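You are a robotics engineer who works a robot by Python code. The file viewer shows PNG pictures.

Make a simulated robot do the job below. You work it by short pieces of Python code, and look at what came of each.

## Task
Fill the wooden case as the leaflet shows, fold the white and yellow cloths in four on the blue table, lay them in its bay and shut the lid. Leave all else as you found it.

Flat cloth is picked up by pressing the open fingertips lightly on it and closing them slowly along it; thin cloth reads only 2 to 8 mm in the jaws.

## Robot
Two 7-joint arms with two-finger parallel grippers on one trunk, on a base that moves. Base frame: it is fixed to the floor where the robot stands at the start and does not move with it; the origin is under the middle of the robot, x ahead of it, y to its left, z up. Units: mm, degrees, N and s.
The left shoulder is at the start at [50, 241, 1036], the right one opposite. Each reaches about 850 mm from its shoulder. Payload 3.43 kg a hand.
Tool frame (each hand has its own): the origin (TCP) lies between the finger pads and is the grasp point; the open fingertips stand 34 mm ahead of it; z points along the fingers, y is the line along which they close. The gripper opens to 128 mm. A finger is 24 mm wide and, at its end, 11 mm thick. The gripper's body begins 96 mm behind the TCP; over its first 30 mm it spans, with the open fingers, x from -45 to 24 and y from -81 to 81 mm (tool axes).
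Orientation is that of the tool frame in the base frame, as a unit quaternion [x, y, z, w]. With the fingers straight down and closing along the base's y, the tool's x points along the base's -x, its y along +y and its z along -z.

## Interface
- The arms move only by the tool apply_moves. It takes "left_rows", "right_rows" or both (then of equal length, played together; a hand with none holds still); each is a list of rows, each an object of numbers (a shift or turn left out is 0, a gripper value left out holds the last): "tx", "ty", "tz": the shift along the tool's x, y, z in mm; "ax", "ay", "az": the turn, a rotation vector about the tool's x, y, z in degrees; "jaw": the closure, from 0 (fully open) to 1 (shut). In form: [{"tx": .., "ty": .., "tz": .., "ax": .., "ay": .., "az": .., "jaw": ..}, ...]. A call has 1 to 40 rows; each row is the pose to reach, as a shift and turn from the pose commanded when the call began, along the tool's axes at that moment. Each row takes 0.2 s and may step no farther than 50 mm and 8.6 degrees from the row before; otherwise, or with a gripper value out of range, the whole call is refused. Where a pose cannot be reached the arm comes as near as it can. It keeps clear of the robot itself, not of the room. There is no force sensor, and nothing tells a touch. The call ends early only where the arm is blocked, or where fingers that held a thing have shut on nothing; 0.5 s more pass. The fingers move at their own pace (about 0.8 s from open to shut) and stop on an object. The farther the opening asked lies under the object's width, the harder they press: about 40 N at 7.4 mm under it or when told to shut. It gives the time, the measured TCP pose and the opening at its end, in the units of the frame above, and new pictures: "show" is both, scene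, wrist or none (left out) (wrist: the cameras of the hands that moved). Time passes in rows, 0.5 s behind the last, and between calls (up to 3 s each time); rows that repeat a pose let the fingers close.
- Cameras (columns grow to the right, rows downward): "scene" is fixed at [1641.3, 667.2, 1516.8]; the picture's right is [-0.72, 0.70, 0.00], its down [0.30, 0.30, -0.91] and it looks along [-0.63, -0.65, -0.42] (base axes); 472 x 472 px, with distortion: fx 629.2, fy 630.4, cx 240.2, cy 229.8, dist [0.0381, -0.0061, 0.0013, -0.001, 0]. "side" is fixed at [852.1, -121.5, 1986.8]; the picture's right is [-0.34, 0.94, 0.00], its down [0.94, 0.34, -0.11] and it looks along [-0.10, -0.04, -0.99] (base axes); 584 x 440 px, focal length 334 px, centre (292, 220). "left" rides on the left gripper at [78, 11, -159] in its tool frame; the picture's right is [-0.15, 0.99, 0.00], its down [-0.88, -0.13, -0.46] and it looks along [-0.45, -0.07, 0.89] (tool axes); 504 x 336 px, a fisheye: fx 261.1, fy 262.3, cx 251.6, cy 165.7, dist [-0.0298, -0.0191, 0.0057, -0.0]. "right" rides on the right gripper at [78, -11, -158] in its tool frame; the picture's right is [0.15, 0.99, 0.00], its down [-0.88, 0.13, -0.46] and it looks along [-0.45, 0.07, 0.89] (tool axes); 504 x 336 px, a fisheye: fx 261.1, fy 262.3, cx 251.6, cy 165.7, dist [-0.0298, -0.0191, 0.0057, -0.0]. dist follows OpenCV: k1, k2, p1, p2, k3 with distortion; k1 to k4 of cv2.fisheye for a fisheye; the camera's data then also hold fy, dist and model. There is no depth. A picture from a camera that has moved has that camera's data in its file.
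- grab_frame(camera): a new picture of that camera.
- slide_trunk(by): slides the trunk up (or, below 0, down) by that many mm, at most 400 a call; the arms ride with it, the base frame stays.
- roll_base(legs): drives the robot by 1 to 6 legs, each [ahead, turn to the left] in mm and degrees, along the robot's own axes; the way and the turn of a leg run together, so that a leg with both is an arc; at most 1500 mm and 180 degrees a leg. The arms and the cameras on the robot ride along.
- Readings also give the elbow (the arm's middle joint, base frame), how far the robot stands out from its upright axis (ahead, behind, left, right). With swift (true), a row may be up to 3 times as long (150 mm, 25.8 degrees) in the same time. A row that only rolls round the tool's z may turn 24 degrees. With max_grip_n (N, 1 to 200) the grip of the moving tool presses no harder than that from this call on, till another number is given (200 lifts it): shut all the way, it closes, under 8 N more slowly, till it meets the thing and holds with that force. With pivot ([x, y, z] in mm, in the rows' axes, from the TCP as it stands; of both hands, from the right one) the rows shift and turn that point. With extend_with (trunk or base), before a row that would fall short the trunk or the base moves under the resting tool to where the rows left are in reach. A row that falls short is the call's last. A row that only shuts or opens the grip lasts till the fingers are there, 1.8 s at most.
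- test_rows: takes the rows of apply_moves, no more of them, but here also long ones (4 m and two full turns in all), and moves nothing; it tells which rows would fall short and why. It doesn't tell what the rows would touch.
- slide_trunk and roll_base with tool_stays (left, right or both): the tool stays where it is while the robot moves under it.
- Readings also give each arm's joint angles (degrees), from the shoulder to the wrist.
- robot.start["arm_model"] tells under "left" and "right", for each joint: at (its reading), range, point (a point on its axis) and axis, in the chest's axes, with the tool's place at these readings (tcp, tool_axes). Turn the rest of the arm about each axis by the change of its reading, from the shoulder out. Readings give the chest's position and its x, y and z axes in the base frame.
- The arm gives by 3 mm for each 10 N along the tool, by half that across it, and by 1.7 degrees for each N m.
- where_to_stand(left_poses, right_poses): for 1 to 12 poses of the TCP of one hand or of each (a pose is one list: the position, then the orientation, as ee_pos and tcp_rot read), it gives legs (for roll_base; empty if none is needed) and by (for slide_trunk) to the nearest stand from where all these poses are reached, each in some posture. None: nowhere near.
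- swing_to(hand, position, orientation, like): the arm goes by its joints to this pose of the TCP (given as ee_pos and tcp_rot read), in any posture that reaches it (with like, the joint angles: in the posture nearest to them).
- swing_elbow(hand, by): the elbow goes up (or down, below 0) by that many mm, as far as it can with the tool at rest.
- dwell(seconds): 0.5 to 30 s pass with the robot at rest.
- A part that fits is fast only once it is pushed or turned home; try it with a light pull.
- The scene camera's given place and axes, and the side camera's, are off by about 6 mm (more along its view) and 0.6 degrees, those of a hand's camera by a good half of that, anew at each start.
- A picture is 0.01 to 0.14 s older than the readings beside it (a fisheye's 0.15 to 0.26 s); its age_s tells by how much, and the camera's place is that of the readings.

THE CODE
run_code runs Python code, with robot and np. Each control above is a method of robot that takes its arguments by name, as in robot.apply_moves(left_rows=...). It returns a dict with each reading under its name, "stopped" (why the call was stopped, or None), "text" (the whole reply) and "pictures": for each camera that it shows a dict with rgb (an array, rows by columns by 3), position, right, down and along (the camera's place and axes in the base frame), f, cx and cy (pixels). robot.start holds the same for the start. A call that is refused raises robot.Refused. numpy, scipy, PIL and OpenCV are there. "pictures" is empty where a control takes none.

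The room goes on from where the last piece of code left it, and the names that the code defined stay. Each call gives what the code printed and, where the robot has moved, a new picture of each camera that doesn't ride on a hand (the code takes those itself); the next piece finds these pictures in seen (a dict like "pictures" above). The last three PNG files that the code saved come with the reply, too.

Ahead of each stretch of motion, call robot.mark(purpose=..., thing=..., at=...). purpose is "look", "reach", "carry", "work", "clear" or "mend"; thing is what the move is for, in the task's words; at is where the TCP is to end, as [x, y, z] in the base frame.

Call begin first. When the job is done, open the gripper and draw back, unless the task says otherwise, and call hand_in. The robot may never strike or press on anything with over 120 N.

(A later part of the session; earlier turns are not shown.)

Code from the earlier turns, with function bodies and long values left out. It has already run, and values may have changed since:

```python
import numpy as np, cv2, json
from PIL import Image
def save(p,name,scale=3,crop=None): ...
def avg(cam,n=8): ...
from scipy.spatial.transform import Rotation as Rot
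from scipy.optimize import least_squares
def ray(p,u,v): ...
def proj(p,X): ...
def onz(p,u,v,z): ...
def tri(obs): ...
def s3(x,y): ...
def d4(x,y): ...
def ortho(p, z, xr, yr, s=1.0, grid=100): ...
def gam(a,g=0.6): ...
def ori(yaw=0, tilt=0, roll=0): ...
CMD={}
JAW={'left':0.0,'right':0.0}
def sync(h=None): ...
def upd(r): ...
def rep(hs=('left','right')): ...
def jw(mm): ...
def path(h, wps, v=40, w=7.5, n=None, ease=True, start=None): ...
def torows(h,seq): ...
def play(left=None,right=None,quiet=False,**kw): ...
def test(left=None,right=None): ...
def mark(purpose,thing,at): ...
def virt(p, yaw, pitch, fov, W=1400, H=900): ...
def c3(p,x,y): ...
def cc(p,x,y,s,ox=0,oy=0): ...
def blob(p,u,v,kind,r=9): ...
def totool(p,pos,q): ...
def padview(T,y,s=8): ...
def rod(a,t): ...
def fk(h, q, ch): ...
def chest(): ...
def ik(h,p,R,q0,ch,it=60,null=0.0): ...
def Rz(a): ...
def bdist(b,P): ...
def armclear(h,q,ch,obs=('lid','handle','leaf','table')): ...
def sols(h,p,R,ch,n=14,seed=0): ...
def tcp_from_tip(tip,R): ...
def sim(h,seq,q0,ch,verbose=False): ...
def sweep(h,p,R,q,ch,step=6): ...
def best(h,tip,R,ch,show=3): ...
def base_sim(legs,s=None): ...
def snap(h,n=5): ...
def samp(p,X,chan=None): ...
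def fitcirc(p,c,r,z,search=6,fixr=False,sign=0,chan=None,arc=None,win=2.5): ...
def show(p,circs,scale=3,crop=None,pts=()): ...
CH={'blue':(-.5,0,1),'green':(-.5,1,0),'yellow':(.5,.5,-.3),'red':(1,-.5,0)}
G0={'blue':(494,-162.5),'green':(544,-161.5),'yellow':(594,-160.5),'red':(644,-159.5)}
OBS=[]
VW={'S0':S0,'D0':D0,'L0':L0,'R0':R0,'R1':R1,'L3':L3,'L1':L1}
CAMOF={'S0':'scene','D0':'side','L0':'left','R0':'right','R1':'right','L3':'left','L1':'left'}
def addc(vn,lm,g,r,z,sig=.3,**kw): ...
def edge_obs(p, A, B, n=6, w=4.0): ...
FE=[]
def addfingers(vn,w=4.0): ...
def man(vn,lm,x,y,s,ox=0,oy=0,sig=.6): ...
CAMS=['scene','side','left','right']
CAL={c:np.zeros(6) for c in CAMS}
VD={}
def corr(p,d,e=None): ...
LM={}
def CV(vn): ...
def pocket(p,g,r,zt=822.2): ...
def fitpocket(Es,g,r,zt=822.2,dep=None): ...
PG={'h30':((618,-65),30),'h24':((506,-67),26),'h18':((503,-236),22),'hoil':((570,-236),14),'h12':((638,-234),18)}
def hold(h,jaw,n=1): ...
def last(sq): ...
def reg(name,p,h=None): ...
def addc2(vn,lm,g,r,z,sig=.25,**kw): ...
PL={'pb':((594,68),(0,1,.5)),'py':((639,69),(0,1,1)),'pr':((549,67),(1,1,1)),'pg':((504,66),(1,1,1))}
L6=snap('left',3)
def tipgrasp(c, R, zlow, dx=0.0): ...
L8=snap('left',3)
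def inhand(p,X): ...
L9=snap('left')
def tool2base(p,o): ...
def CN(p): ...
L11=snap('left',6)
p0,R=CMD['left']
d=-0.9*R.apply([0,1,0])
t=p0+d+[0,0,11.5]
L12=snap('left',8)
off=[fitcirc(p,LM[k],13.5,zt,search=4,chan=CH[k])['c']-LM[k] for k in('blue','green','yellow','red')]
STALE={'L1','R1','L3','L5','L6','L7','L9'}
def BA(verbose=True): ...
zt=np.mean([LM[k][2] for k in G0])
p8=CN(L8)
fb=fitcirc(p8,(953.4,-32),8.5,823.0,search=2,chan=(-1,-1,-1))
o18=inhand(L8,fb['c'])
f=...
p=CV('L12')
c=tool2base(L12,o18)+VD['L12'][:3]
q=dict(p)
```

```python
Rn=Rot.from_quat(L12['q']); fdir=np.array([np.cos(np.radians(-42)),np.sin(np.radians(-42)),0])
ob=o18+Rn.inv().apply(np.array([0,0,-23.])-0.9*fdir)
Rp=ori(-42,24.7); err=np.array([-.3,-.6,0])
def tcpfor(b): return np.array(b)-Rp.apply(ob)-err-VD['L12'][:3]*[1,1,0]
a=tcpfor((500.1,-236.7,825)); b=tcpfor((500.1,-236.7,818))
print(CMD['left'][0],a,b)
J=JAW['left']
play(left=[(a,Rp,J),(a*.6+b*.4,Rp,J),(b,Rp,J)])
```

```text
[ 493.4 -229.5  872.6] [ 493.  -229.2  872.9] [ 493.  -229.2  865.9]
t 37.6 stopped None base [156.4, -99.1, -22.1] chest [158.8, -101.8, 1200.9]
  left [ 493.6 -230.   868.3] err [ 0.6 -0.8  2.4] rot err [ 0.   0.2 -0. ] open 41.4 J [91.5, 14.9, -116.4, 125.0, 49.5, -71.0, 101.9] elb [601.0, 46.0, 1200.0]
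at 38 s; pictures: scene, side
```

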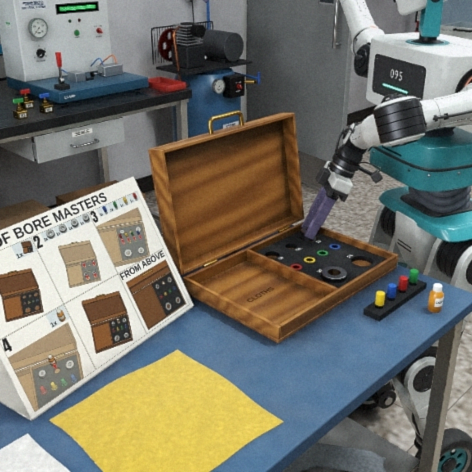

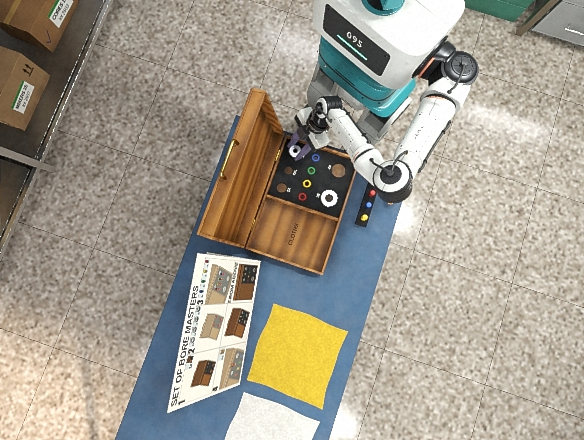

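```python
L13=snap('left',10); p=CN(L13)
print([fitcirc(p,LM[k],13.5,zt,search=4,chan=CH[k])['c']-LM[k] for k in('blue','green','yellow','red')])
q=dict(p); q['rgb']=gam(p['rgb'],.5); b=tool2base(L13,ob); print(b)
Image.fromarray(np.hstack([show(q,[],9,(205,85,300,185)),show(q,[((500.1,-236.7,zt),21.6)],9,(205,85,300,185))])).save('a.png')
S2=avg('scene',8); D2=avg('side',8)
save(gam(S2['rgb'],.7),'b.png',14,(270,195,350,265)); save(gam(D2['rgb'],.7),'c.png',14,(265,115,335,185))
```

```text
[array([ 0.7, -0.3,  0. ]), array([ 0.7, -0.4,  0. ]), array([ 0.5, -0.4, -0. ]), array([ 0.4, -0.5, -0. ])]
[ 501.  -237.2  820.3]
at 38 s; pictures: a.png, b.png, c.png
```

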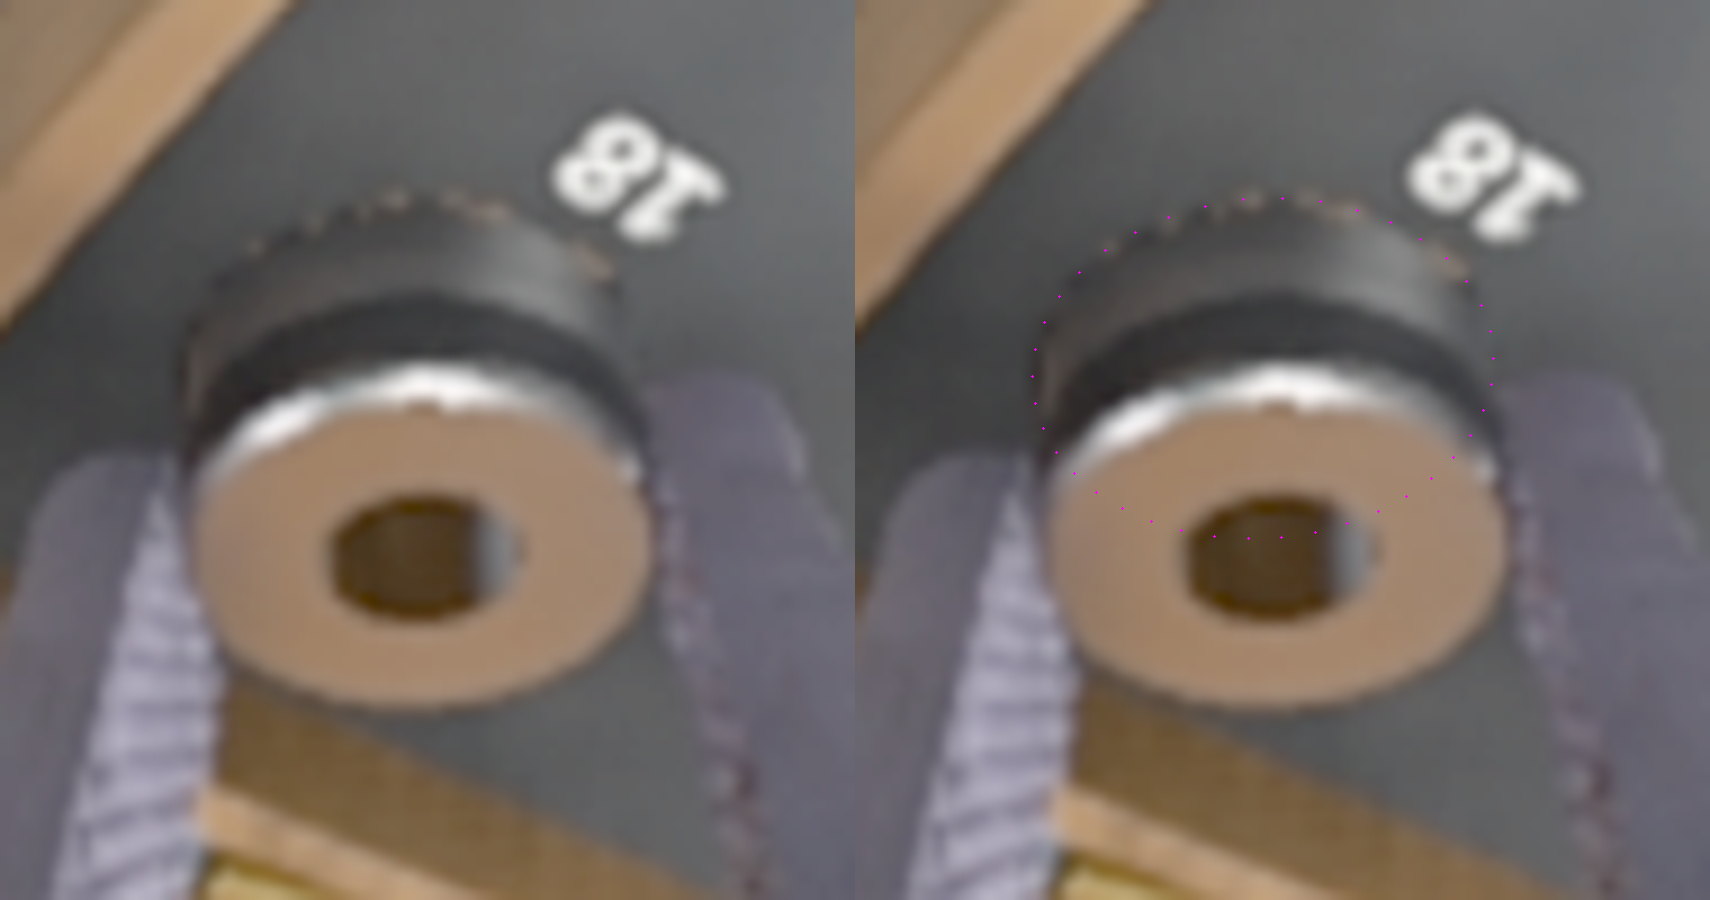

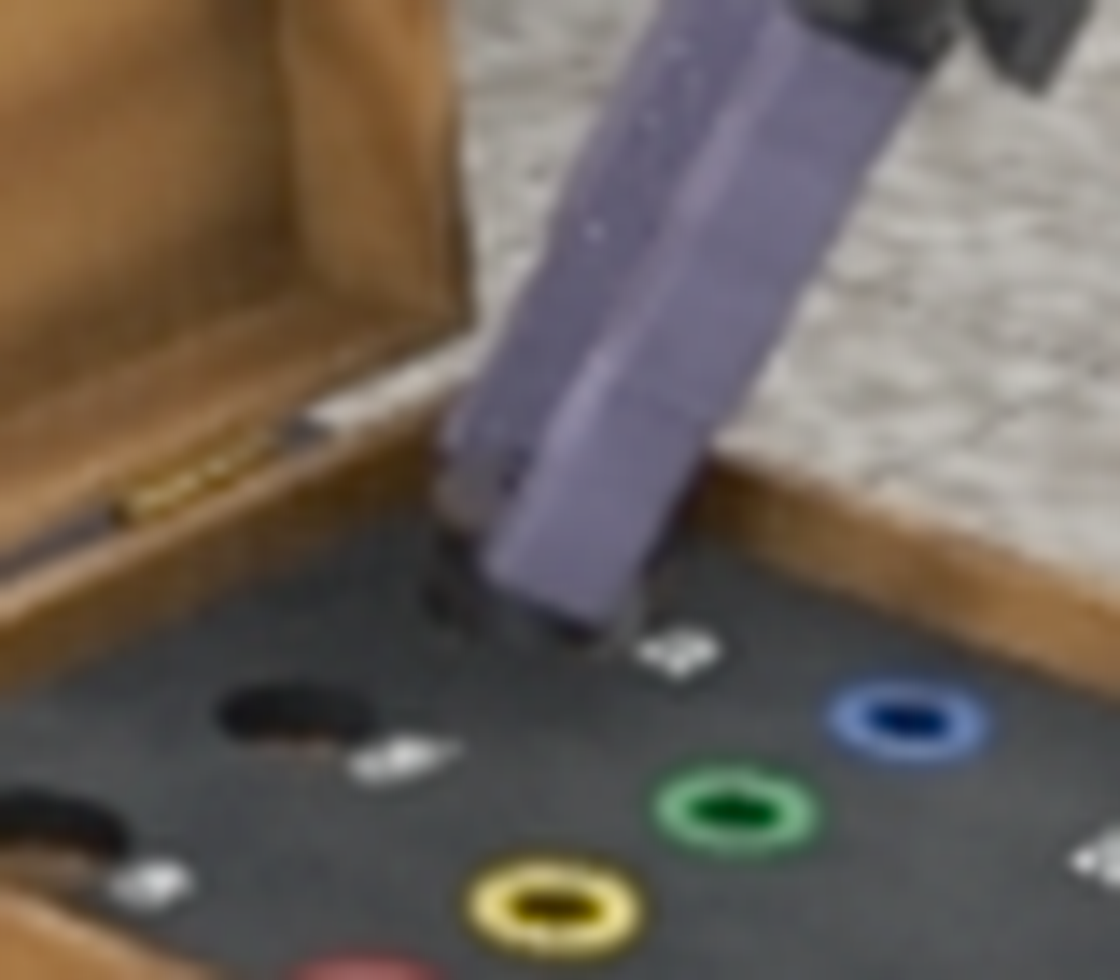

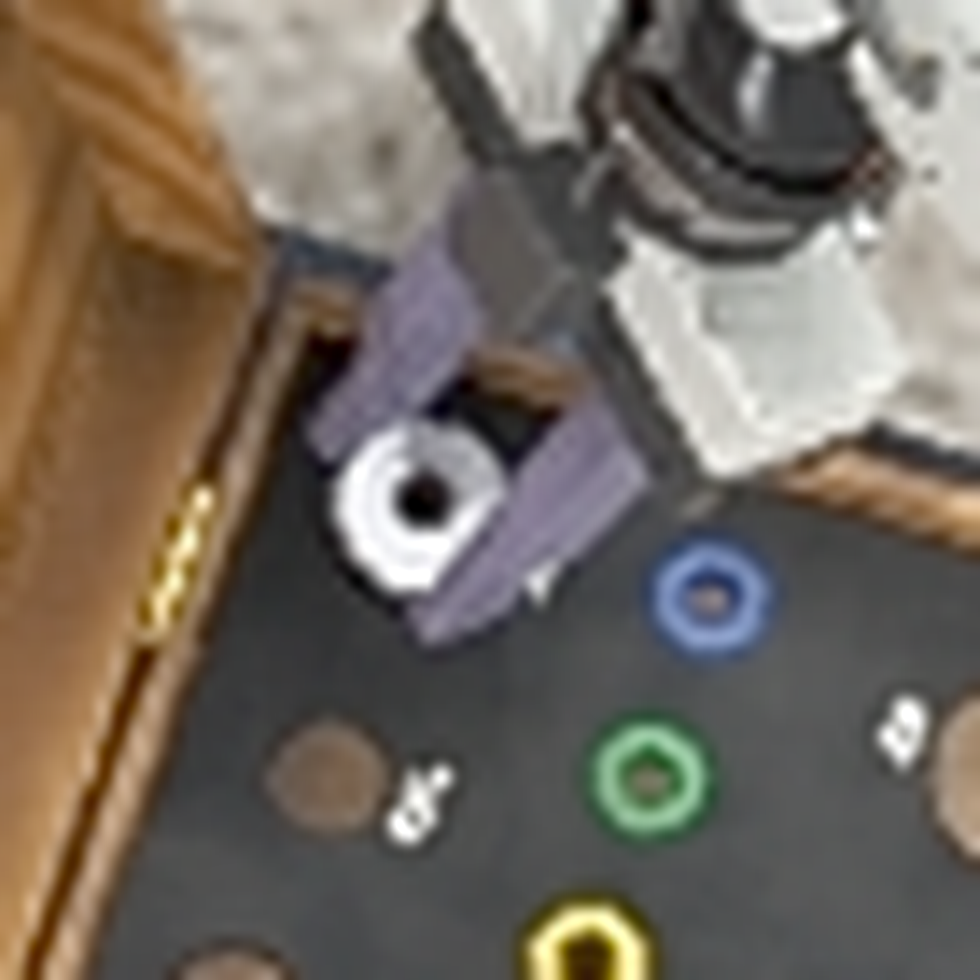

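```python
p0=CMD['left'][0]; c0=p0+[0.4,0,0]
sq=[(c0+d,Rp,J) for d in([1.0,0,0],[0,-1.0,0],[-1.0,0,0],[0,1.0,0],[0,0,-1.0],[0,0,-1.2])]
play(left=sq)
```

```text
t 39.0 stopped None base [156.4, -99.1, -22.1] chest [158.9, -101.9, 1200.8]
  left [ 493.5 -230.3  867.5] err [ 0.1 -1.1  2.8] rot err [-0.1 -0.1  0. ] open 41.4 J [91.2, 14.8, -116.5, 125.0, 48.9, -71.4, 102.2] elb [601.0, 45.0, 1198.0]
at 39 s; pictures: scene, side
```

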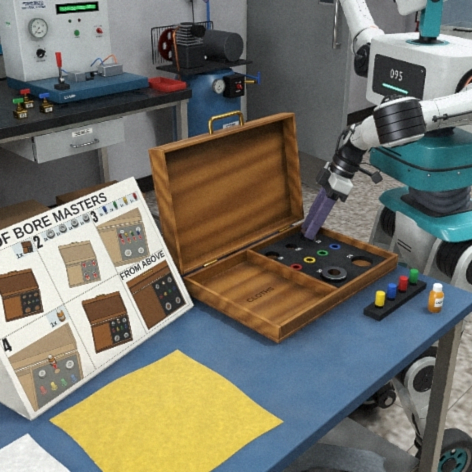

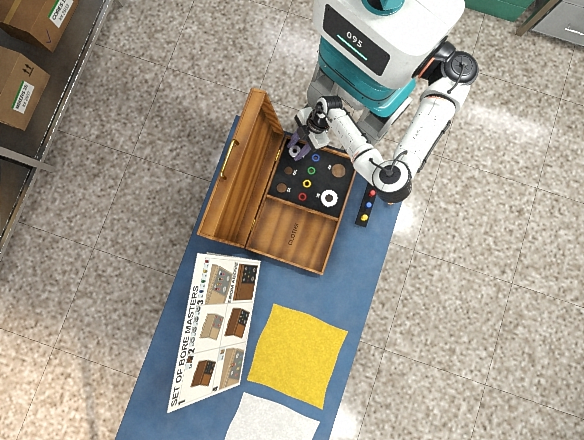

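```python
L14=snap('left',12); p=CN(L14)
print([fitcirc(p,LM[k],13.5,zt,search=4,chan=CH[k])['c']-LM[k] for k in('blue','green','yellow','red')])
def crop(p,box,s,g=.55): return np.array(Image.fromarray(gam(p['rgb'],g)).crop(box).resize(((box[2]-box[0])*s,(box[3]-box[1])*s),Image.BICUBIC))
box=(215,92,290,172)
ims=[crop(x,box,8) for x in(L8,L9,L11,L12,L13,L14)]
for im in ims:
    for y in range(0,640,80): cv2.line(im,(0,y),(600,y),(255,0,255),1)
Image.fromarray(np.vstack([np.hstack(ims[:3]),np.hstack(ims[3:])])).save('a.png')
```

```text
[array([0.5, 0. , 0. ]), array([ 0.6, -0.1,  0. ]), array([ 0.6, -0. , -0. ]), array([ 0.7, -0.2, -0. ])]
at 39 s; pictures: a.png
```

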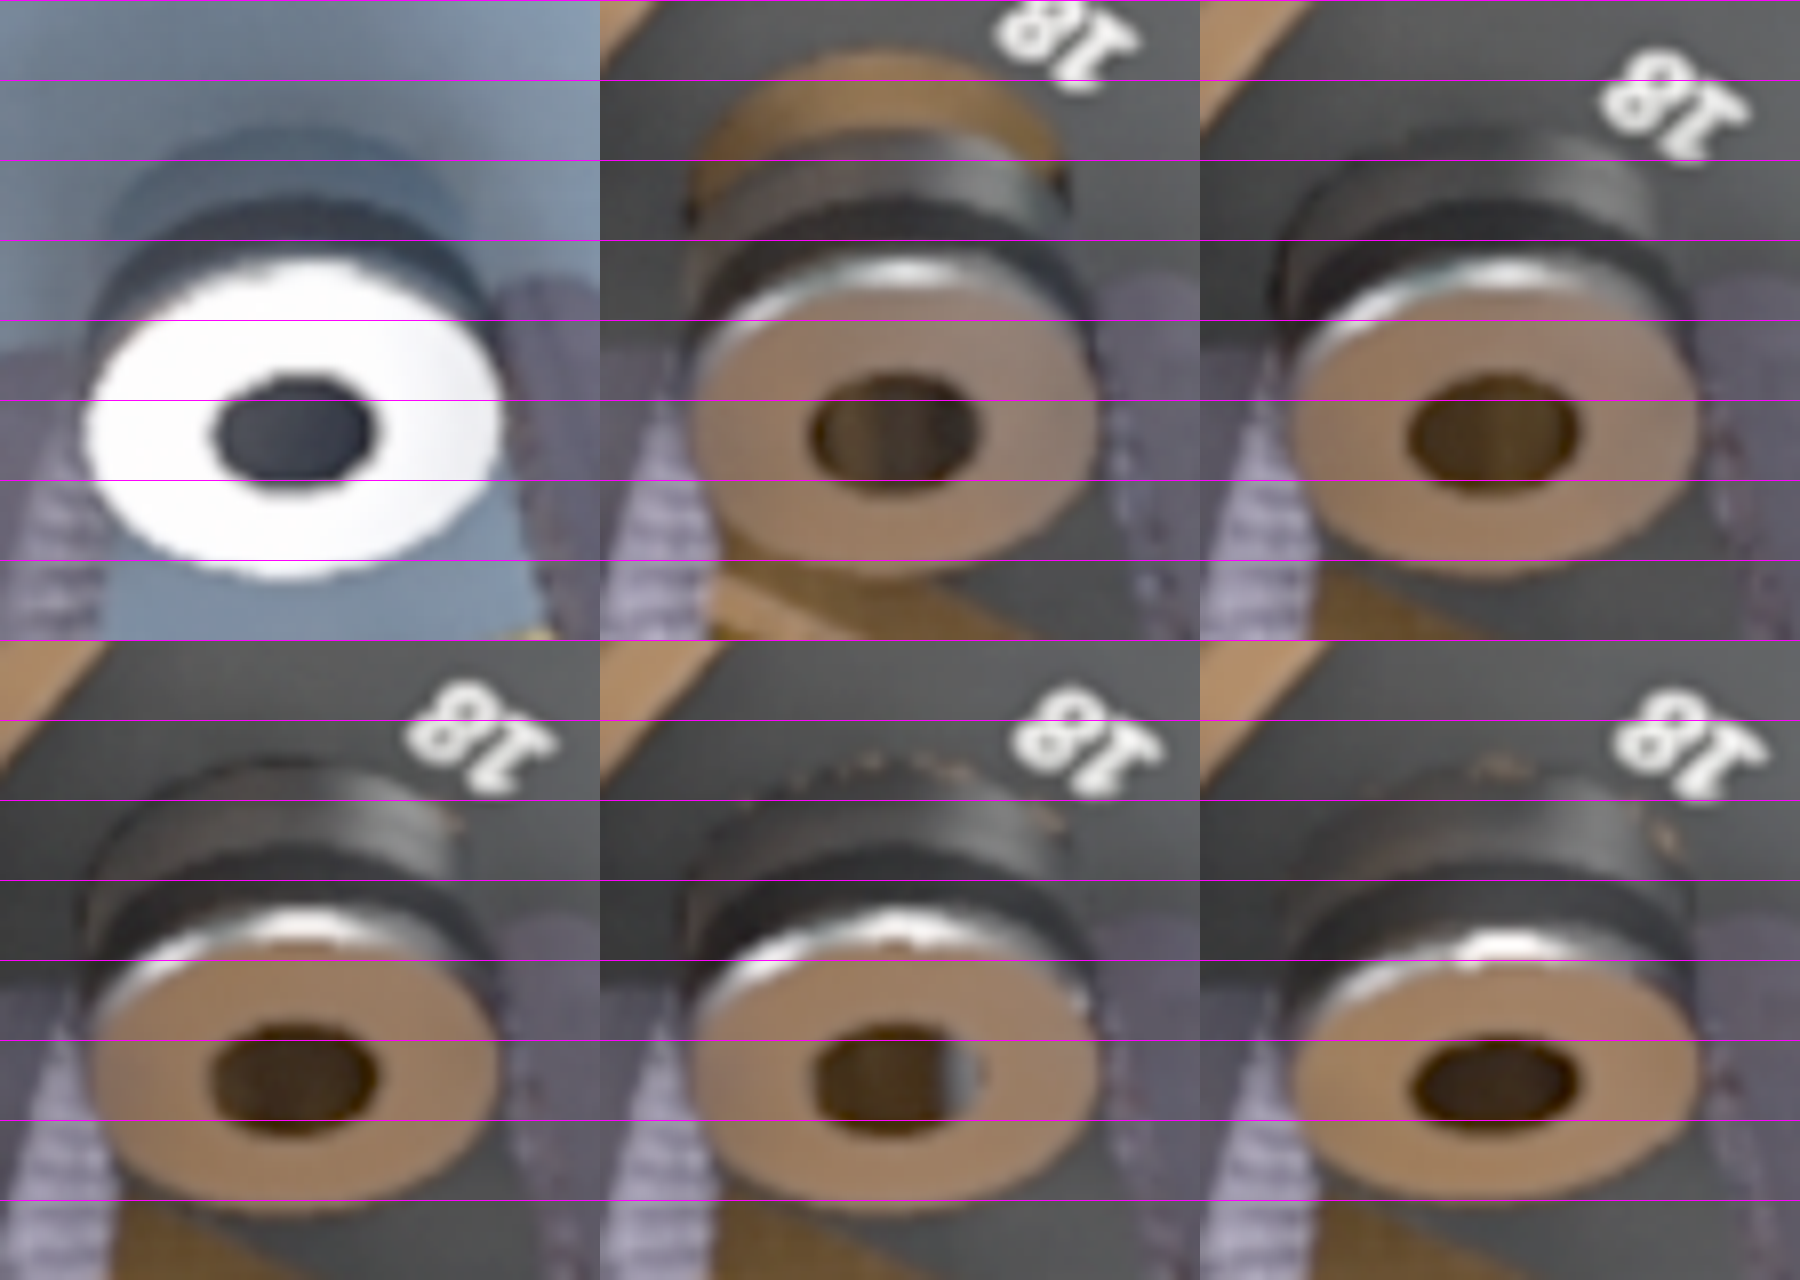

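```python
def tv(p): return totool(CN(p),p['tcp'],p['q'])
T9=tv(L9);T14=tv(L14)
up0=Rot.from_quat(L8['q']).inv().apply([0,0,1]); f0=np.cross(up0,[0,1,0]); f0*=-np.sign(f0[0]); print(up0,f0)
# profile along the symmetry plane (tool y=0): angle of the ray in that plane
def prof(T):
    xs=np.arange(-45,50,.1); X=np.stack([xs,0*xs-.2,0*xs+27],1); s=sum(samp(T,X+[0,d,0]) for d in(-2,-1,0,1,2))/5
    return xs,s
import matplotlib; matplotlib.use('Agg'); import matplotlib.pyplot as plt
fig,ax=plt.subplots(3,1,figsize=(16,11))
for a,T in zip(ax,(T9,tv(L12),T14)):
    xs,s=prof(T)
    for c,k in enumerate('rgb'): a.plot(xs,np.sqrt(s[:,c]),k)
    a.set_xticks(np.arange(-44,50,2)); a.grid(); a.set_xlim(-30,50)
plt.tight_layout(); plt.savefig('a.png',dpi=90); print(T9['position'])
```

```text
[-0.4  0.  -0.9] [-0.9 -0.   0.4]
Traceback (most recent call last):
  File "code43", line 9, in <module>
    import matplotlib; matplotlib.use('Agg'); import matplotlib.pyplot as plt
    ^^^^^^^^^^^^^^^^^
ModuleNotFoundError: No module named 'matplotlib'
at 39 s; pictures: none, as the robot has not moved
```

```python
im=np.full((990,1640,3),255,np.uint8)
for i,T in enumerate((T9,tv(L12),T14)):
    xs,s=prof(T); y0=330*i+310
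    for x in range(-30,51,2):
        cv2.line(im,(20+(x+30)*20,y0-300),(20+(x+30)*20,y0),(215,215,215),1); cv2.putText(im,str(x),(10+(x+30)*20,y0+14),0,.4,(0,0,0),1)
    for c,k in enumerate([(255,0,0),(0,160,0),(0,0,255)]):
        cv2.polylines(im,[np.stack([20+(xs+30)*20,y0-np.sqrt(s[:,c])*18],1).astype(np.int32)],False,k,1)
Image.fromarray(im).save('a.png'); print(T9['position'])
```

```text
[  79.6   11.  -163.2]
at 39 s; pictures: a.png
```

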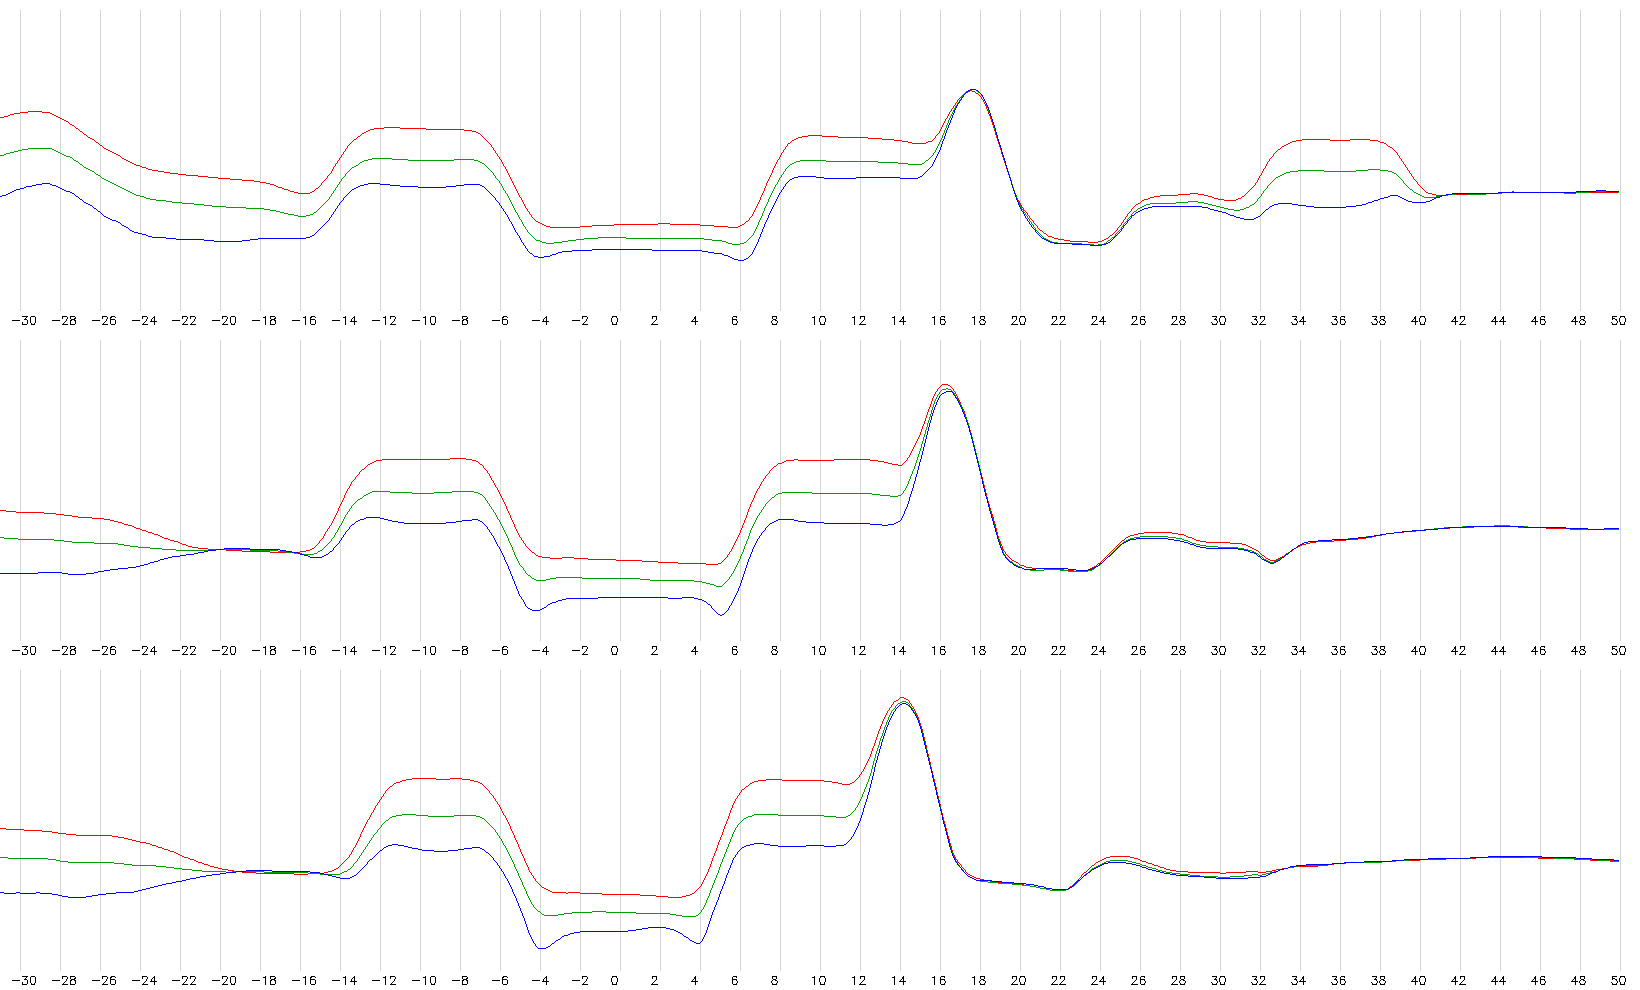

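```python
C=np.array([79.6,-163.2]); u2=up0[[0,2]]; f2=f0[[0,2]]; o2=o18[[0,2]]
def pr(P): return C[0]+(P[0]-C[0])*(27-C[1])/(P[1]-C[1])
from scipy.optimize import brentq
e9=[-14.2,-5.5,7.6,17.6,25.3,32.2]
M=[(brentq(lambda a:pr(o2+a*f2)-e,-30,30),0) for e in e9[:3]]+[(brentq(lambda a:pr(o2+a*f2-.5*u2)-e9[3],-30,30),-.5)]+[(-21,brentq(lambda b:pr(o2-21*f2+b*u2)-e,-40,0)) for e in e9[4:]]
print(np.array(M))
def place(x,a,b):
    al=np.radians(x[0]); a2=a*np.cos(al)+(b+4.5)*np.sin(al); b2=-a*np.sin(al)+(b+4.5)*np.cos(al)-4.5
    return o2+(a2+x[1])*f2+(b2+x[2])*u2
for nm,e,p in(('L12',[-14.0,-5.6,6.6,16.3,24.5,32.3],L12),('L14',[-12.6,-5.2,5.2,14.2,23.2,32.3],L14)):
    w=[1,1,1,1,1,.3]
    so=least_squares(lambda x:[(pr(place(x,*m))-ee)*ww/.15 for m,ee,ww in zip(M,e,w)]+[x[1]/.4,x[2]/.6],[0,0,0]); print(nm,so.x,so.fun*.15)
    for a in(-21,0,21):
        P=place(so.x,a,M[5][1]); B=tool2base(p,[P[0],-.3,P[1]]); print('   ',a,B,'along f from pocket centre',round((B-[500.6,-236.7,0])@fdir,1),'lateral',round((B-[500.6,-236.7,0])@[-fdir[1],fdir[0],0],1))
X14=so.x
```

```text
[[ 20.4   0. ]
 [  8.6   0. ]
 [ -8.3   0. ]
 [-20.1  -0.5]
 [-21.  -11. ]
 [-21.  -22.6]]
L12 [3.  0.1 0.4] [ 0.1 -0.1  0.1 -0.   0.  -0.1  0.   0.1]
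    -21 [ 483.5 -222.   826.3] along f from pocket centre -22.6 lateral -0.5
    0 [ 499.1 -236.   825.3] along f from pocket centre -1.6 lateral -0.5
    21 [ 514.7 -250.   824.3] along f from pocket centre 19.3 lateral -0.5
L14 [9.1 0.2 0.5] [ 0.1 -0.2  0.3 -0.1  0.  -0.2  0.1  0.1]
    -21 [ 484.4 -222.5  822.9] along f from pocket centre -21.6 lateral -0.3
    0 [ 499.9 -236.4  820.7] along f from pocket centre -0.7 lateral -0.3
    21 [ 515.4 -250.4  818.5] along f from pocket centre 20.2 lateral -0.3
at 39 s; pictures: none, as the robot has not moved
```

```python
P=place(X14,0,M[5][1]); ob=np.array([P[0],-.3,P[1]]); Rp=ori(-42,30.8)
H18=np.array([500.1,-236.7])
a=np.array([*(H18+[.6,-.1]),824.6])-Rp.apply(ob)-[-.2,-.7,-.2]
p0,Rc=CMD['left']; print(p0,a)
play(left=[(p0+[0,0,4.5],ori(-42,26.5),J),(a,Rp,J),(a+[0,0,-.1],Rp,J),(a+[0,0,-.2],Rp,J)])
L15=snap('left',12); p=CN(L15)
off=np.array([fitcirc(p,LM[k],13.5,zt,search=4,chan=CH[k])['c']-LM[k] for k in('blue','green','yellow','red')]); print(off)
print(tool2base(L15,ob))
Image.fromarray(np.hstack([crop(L14,box,10),crop(L15,box,10)])).save('a.png')
```

```text
[ 493.4 -229.2  864.7] [ 490.9 -226.7  870.4]
t 40.1 stopped None base [156.4, -99.1, -22.1] chest [159.0, -101.9, 1200.7]
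  left [ 490.2 -227.1  870.9] err [-0.7 -0.4  0.7] rot err [-0.3  0.1 -0. ] open 41.4 J [89.8, 14.8, -118.5, 129.2, 39.1, -75.5, 108.4] elb [601.0, 46.0, 1190.0]
[[ 0.7 -0.1  0. ]
 [ 1.2 -0.3  0. ]
 [ 1.7 -0.3 -0. ]
 [ 2.6 -0.5 -0. ]]
[ 500.1 -236.7  825.3]
at 40 s; pictures: scene, side, a.png
```

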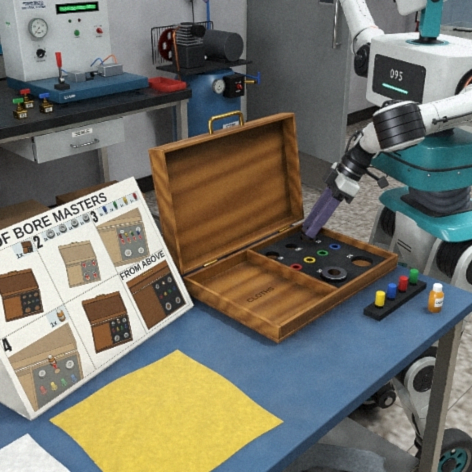

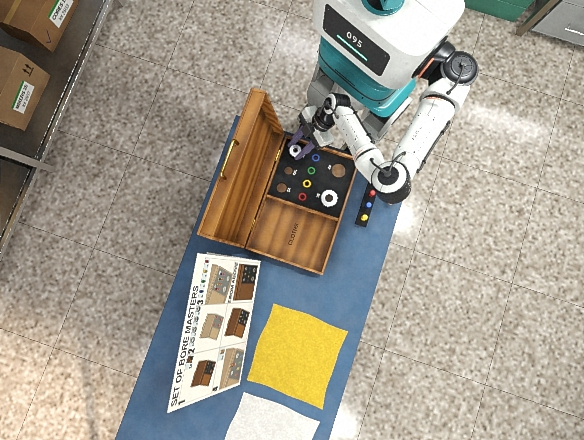

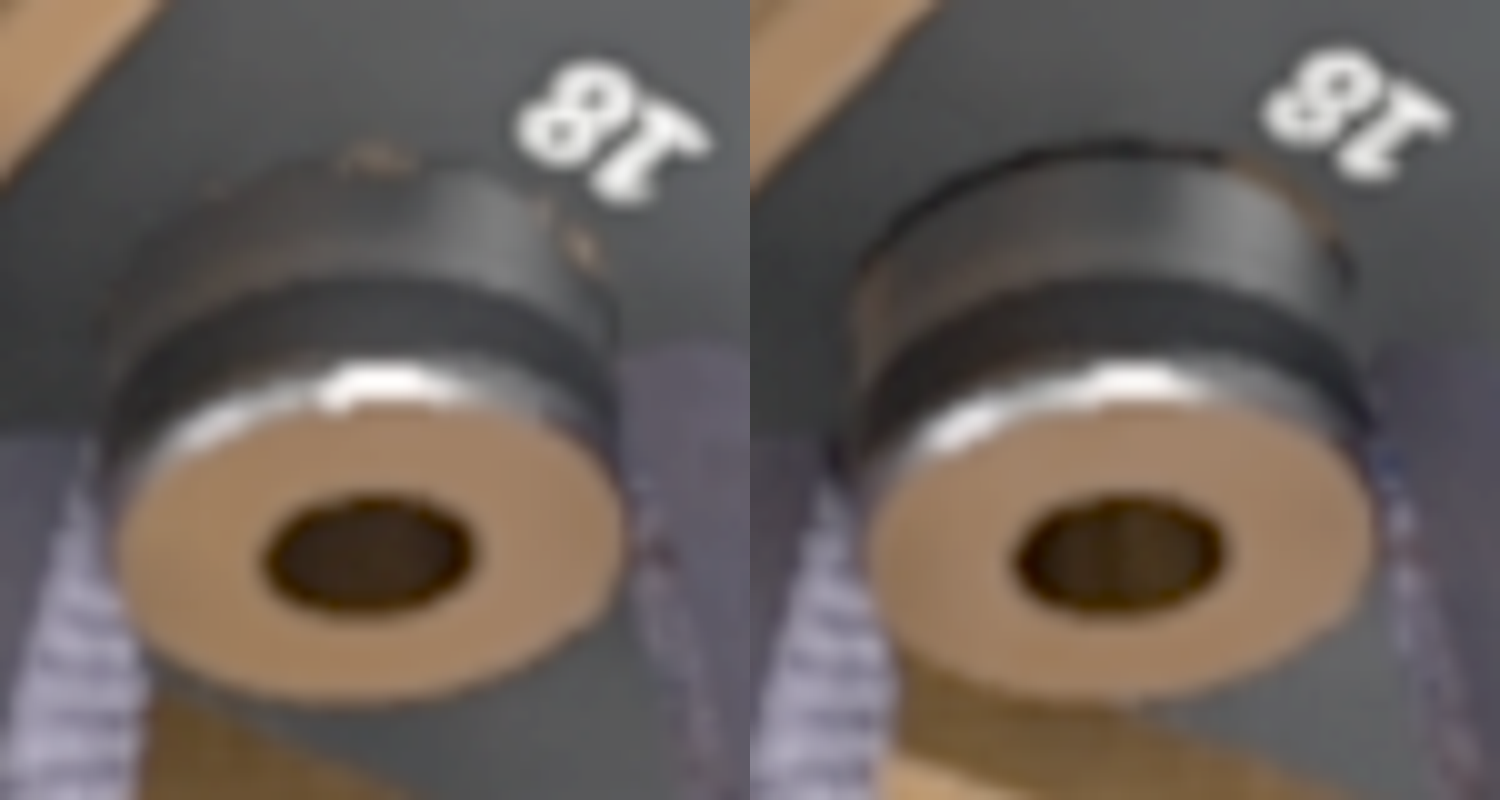

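```python
def viewfit(p,names=('blue','green','yellow','red'),show_=True):
    # true-minus-told translation of the hand, from the coloured rings
    q=CN(p); ob_=[]
    for k in names:
        f=fitcirc(q,LM[k],13.5,zt,search=4,chan=CH[k])
        if f and f['res']<.3 and abs(f['r']-13.5)<.6: ob_.append((LM[k],f['uv']))
    def fn(x): 
        c=corr(p,CAL[p['hand']],x); return np.concatenate([np.concatenate([(proj(c,X)-uv)/.08 for X,uv in ob_]),x/np.array([2,2,2,.08,.08,.08])])
    so=least_squares(fn,np.zeros(6)); c=corr(p,CAL[p['hand']],so.x)
    if show_: print('view offset',np.round(so.x,2).tolist(),'n',len(ob_),'res',np.round(np.abs(so.fun[:-6]).max()*.08,2))
    def t2w(o):
        X=tool2base(p,o); return q['position']+so.x[:3]+Rot.from_rotvec(np.radians(so.x[3:])).apply(X-q['position'])
    return c,t2w
np.set_printoptions(precision=2,suppress=True)
for nm,pp,o in(('L11',L11,o18+Rot.from_quat(L8['q']).inv().apply([0,0,-22.6])),('L12',L12,None),('L13',L13,None),('L14',L14,ob),('L15',L15,ob)):
    c,t2w=viewfit(pp)
    if o is None: P=place([3,.1,.4],0,M[5][1]); o=[P[0],-.3,P[1]]
    B=t2w(o); print(nm,B,'f',round((B[:2]-H18)@fdir[:2],2),'lat',round((B[:2]-H18)@[-fdir[1],fdir[0]],2))
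np.set_printoptions(precision=1,suppress=True)
q=dict(c); q['rgb']=gam(c['rgb'],.55)
Image.fromarray(np.hstack([show(q,[((*H18,zt),21.7)],11,box),show(q,[(B,21)],11,box)])).save('a.png')
```

```text
view offset [-0.26, 0.52, 0.24, 0.0, 0.07, 0.07] n 4 res 0.12
L11 [ 500.75 -235.72  821.75] f -0.17 lat 1.17
view offset [-0.2, 0.35, -0.71, 0.0, 0.02, 0.02] n 4 res 0.02
L12 [ 498.81 -235.57  824.55] f -1.72 lat -0.02
view offset [-0.97, 0.39, 0.33, 0.0, -0.01, 0.03] n 4 res 0.05
L13 [ 500.2  -236.84  821.53] f 0.16 lat -0.04
view offset [-0.46, -0.1, -0.2, -0.0, -0.01, 0.04] n 4 res 0.08
L14 [ 499.55 -236.47  820.5 ] f -0.57 lat -0.19
view offset [0.15, -0.34, -1.08, -0.0, 0.04, 0.08] n 3 res 0.07
L15 [ 500.27 -236.91  824.13] f 0.27 lat -0.04
at 40 s; pictures: a.png
```

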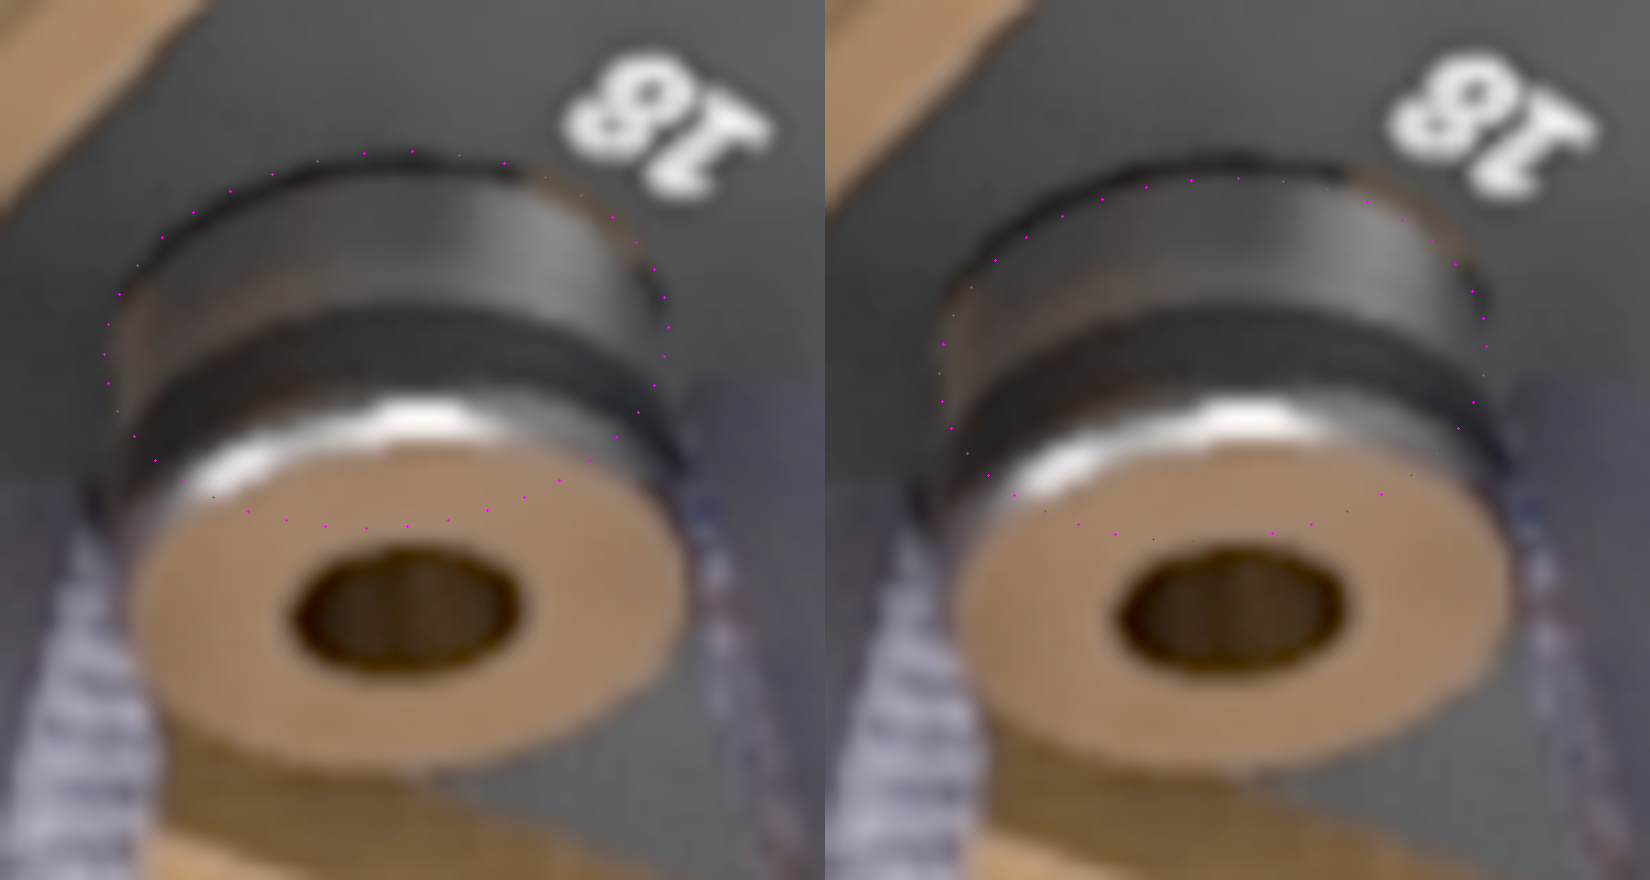

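```python
p0=CMD['left'][0]+0.3*fdir
play(left=[(p0+[0,0,-d],Rp,J) for d in(1.5,3,5,7,7.3)])
L16=snap('left',10); c,t2w=viewfit(L16); B=t2w(ob); print(B,'f',round((B[:2]-H18)@fdir[:2],2),'lat',round((B[:2]-H18)@[-fdir[1],fdir[0]],2))
Image.fromarray(np.hstack([crop(L15,box,10),crop(L16,box,10)])).save('a.png')
```

```text
t 41.2 stopped None base [156.4, -99.1, -22.1] chest [158.8, -101.8, 1200.8]
  left [ 491.8 -228.   866.5] err [ 0.6 -1.1  3.6] rot err [-0.3 -0.2 -0.1] open 41.4 J [89.1, 14.7, -118.9, 128.5, 38.3, -75.4, 108.3] elb [601.0, 45.0, 1187.0]
view offset [-1.59, 0.69, 0.79, 0.0, -0.01, 0.03] n 3 res 0.05
[ 500.4 -236.9  821.7] f 0.31 lat 0.08
at 41 s; pictures: scene, side, a.png
```

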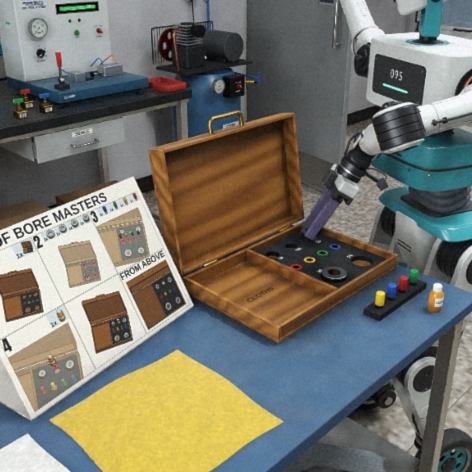

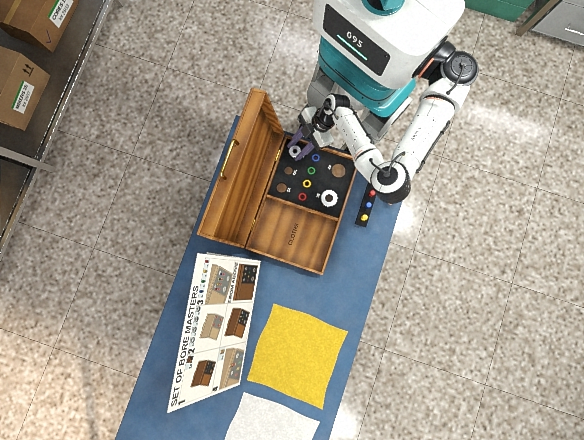

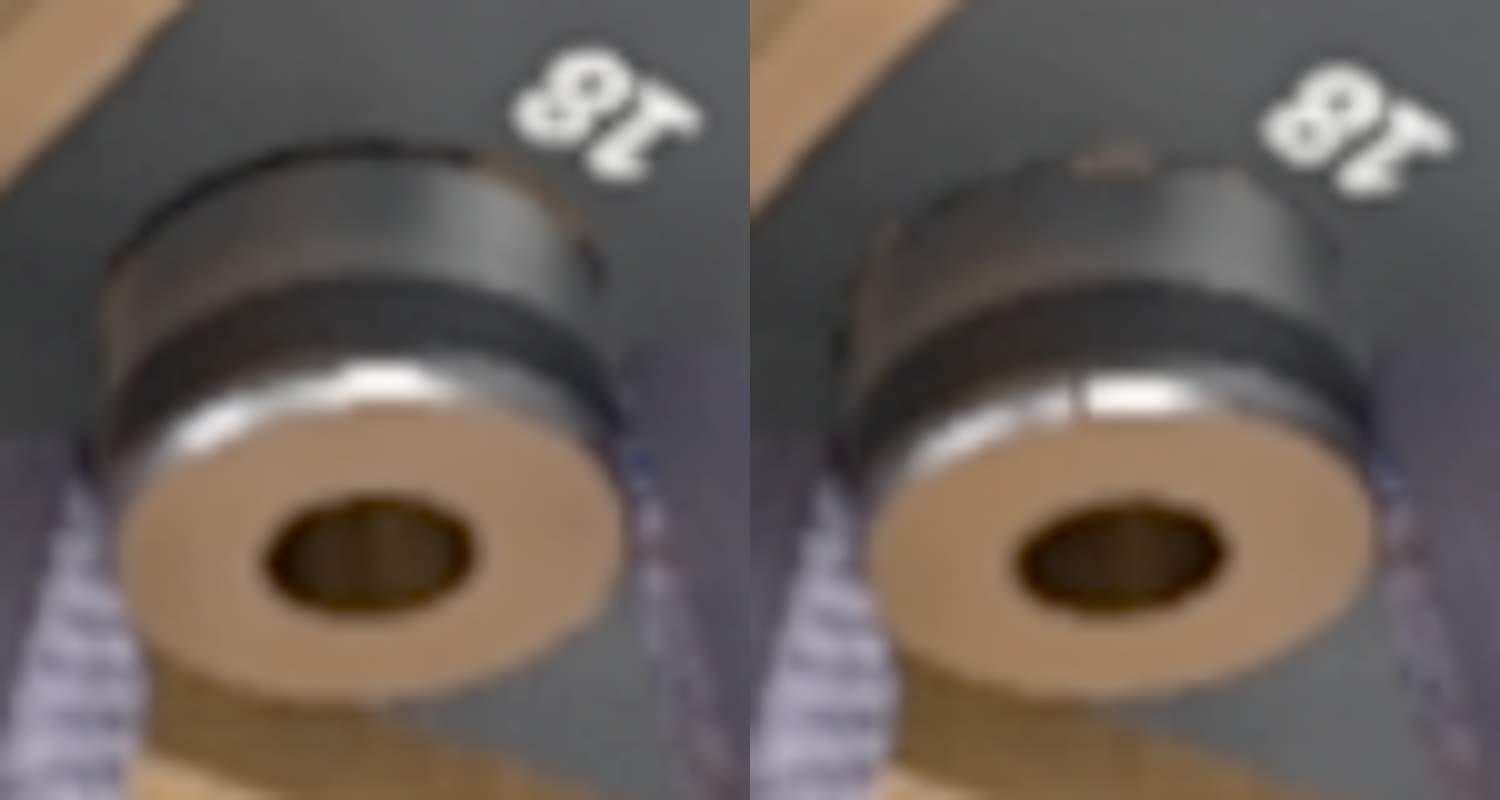

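```python
p0,Rc=CMD['left']; piv=np.array([3.,0,31]); Rp=ori(-42,32.6)
w=p0+Rc.apply(piv)+1.2*fdir; a=w-Rp.apply(piv)
play(left=[(a+[0,0,d],Rp,J) for d in(6.5,6.4,4.5,2.5,0.5,0.3)])
L17=snap('left',10); c,t2w=viewfit(L17)
Image.fromarray(np.hstack([crop(L16,box,10),crop(L17,box,10)])).save('a.png')
```

```text
t 42.6 stopped None base [156.4, -99.1, -22.1] chest [159.1, -102.0, 1200.8]
  left [ 491.6 -227.8  862.8] err [ 0.2 -0.7 -0. ] rot err [-0.1  0.   0.1] open 41.4 J [88.5, 14.2, -120.3, 128.9, 35.3, -76.1, 110.1] elb [600.0, 43.0, 1183.0]
view offset [-0.78, 0.12, -0.31, 0.0, 0.0, 0.05] n 4 res 0.05
at 43 s; pictures: scene, side, a.png
```

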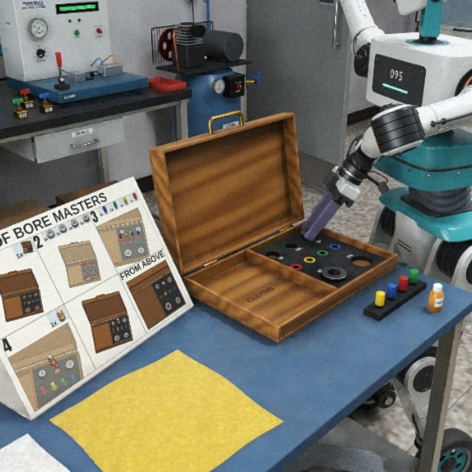

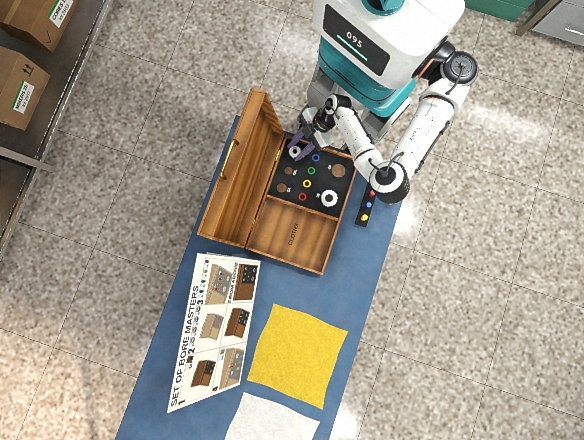

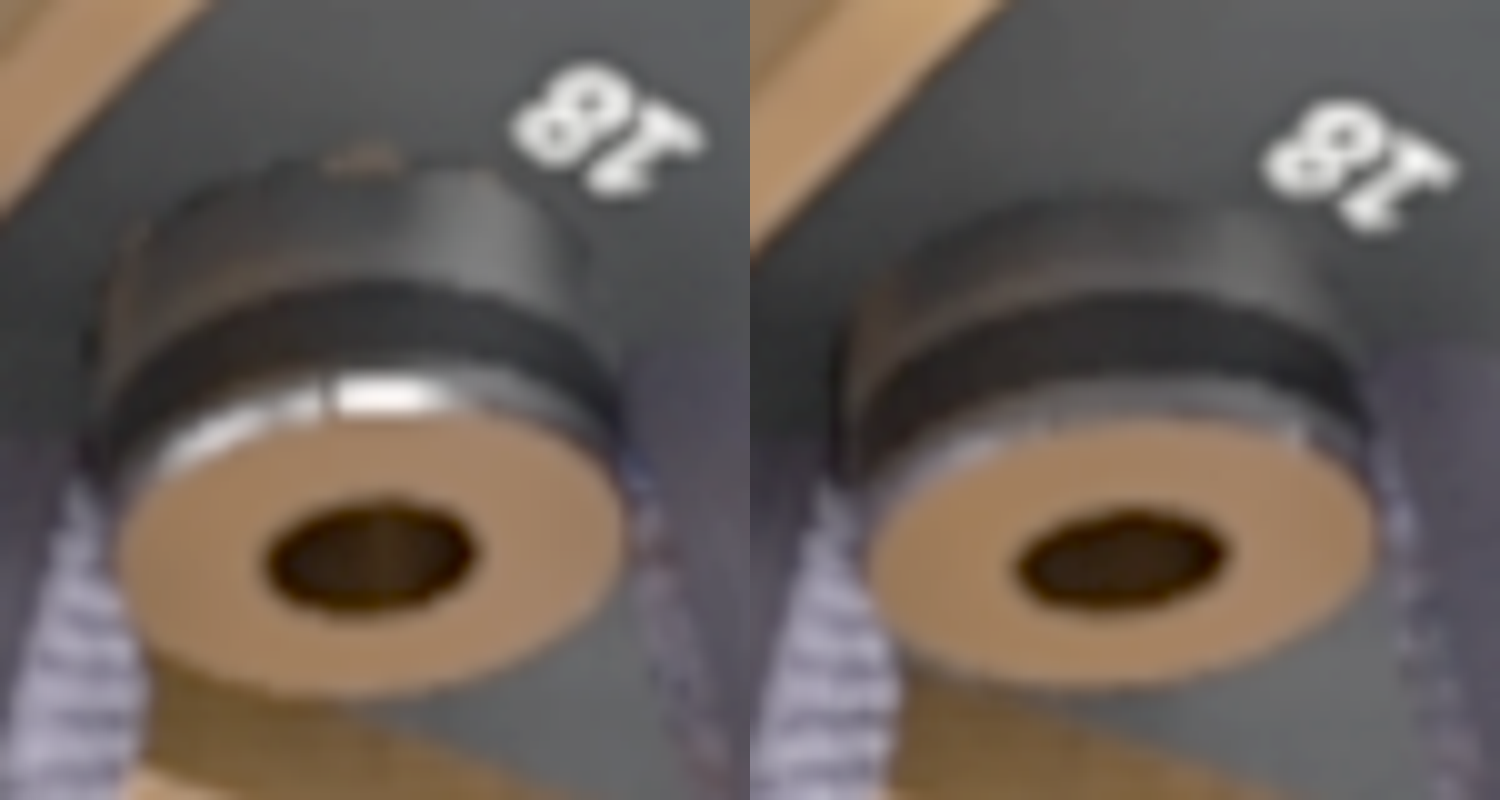

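```python
p0=CMD['left'][0]
mark('carry','ring 18',p0-[0,0,5])
play(left=[(p0+[0,0,-d],Rp,J) for d in(2.5,5)])
p1=CMD['left'][0]
up=p1+[10,45,85]
mark('clear','ring 18',up)
play(left=hold('left',jw(50)),quiet=True)
sq=path('left',[(p1+[0,1,25],Rp),(up,ori(-38,18),jw(45))],v=35,w=6)
play(left=sq)
L18=snap('left',6); save(L18,'a.png',2)
S3=avg('scene',6); save(gam(S3['rgb'],.8),'b.png',8,(240,200,410,320))
```

```text
t 43.3 stopped None base [156.4, -99.1, -22.1] chest [159.0, -101.9, 1200.8]
  left [ 491.1 -227.4  858.5] err [-0.3 -0.3  0.7] rot err [-0.  0. -0.] open 41.4 J [87.9, 14.1, -120.7, 128.5, 34.4, -76.1, 110.2] elb [600.0, 43.0, 1179.0]
t 45.9 stopped None base [156.4, -99.1, -22.1] chest [159.0, -101.9, 1201.8]
  left [ 501.3 -182.2  943.4] err [-0.1 -0.1  0.6] rot err [-0.1  0.1  0.1] open 44.4 J [101.3, 25.7, -107.7, 132.2, 70.5, -74.1, 94.5] elb [603.0, 105.0, 1252.0]
at 46 s; pictures: scene, side, a.png, b.png
```

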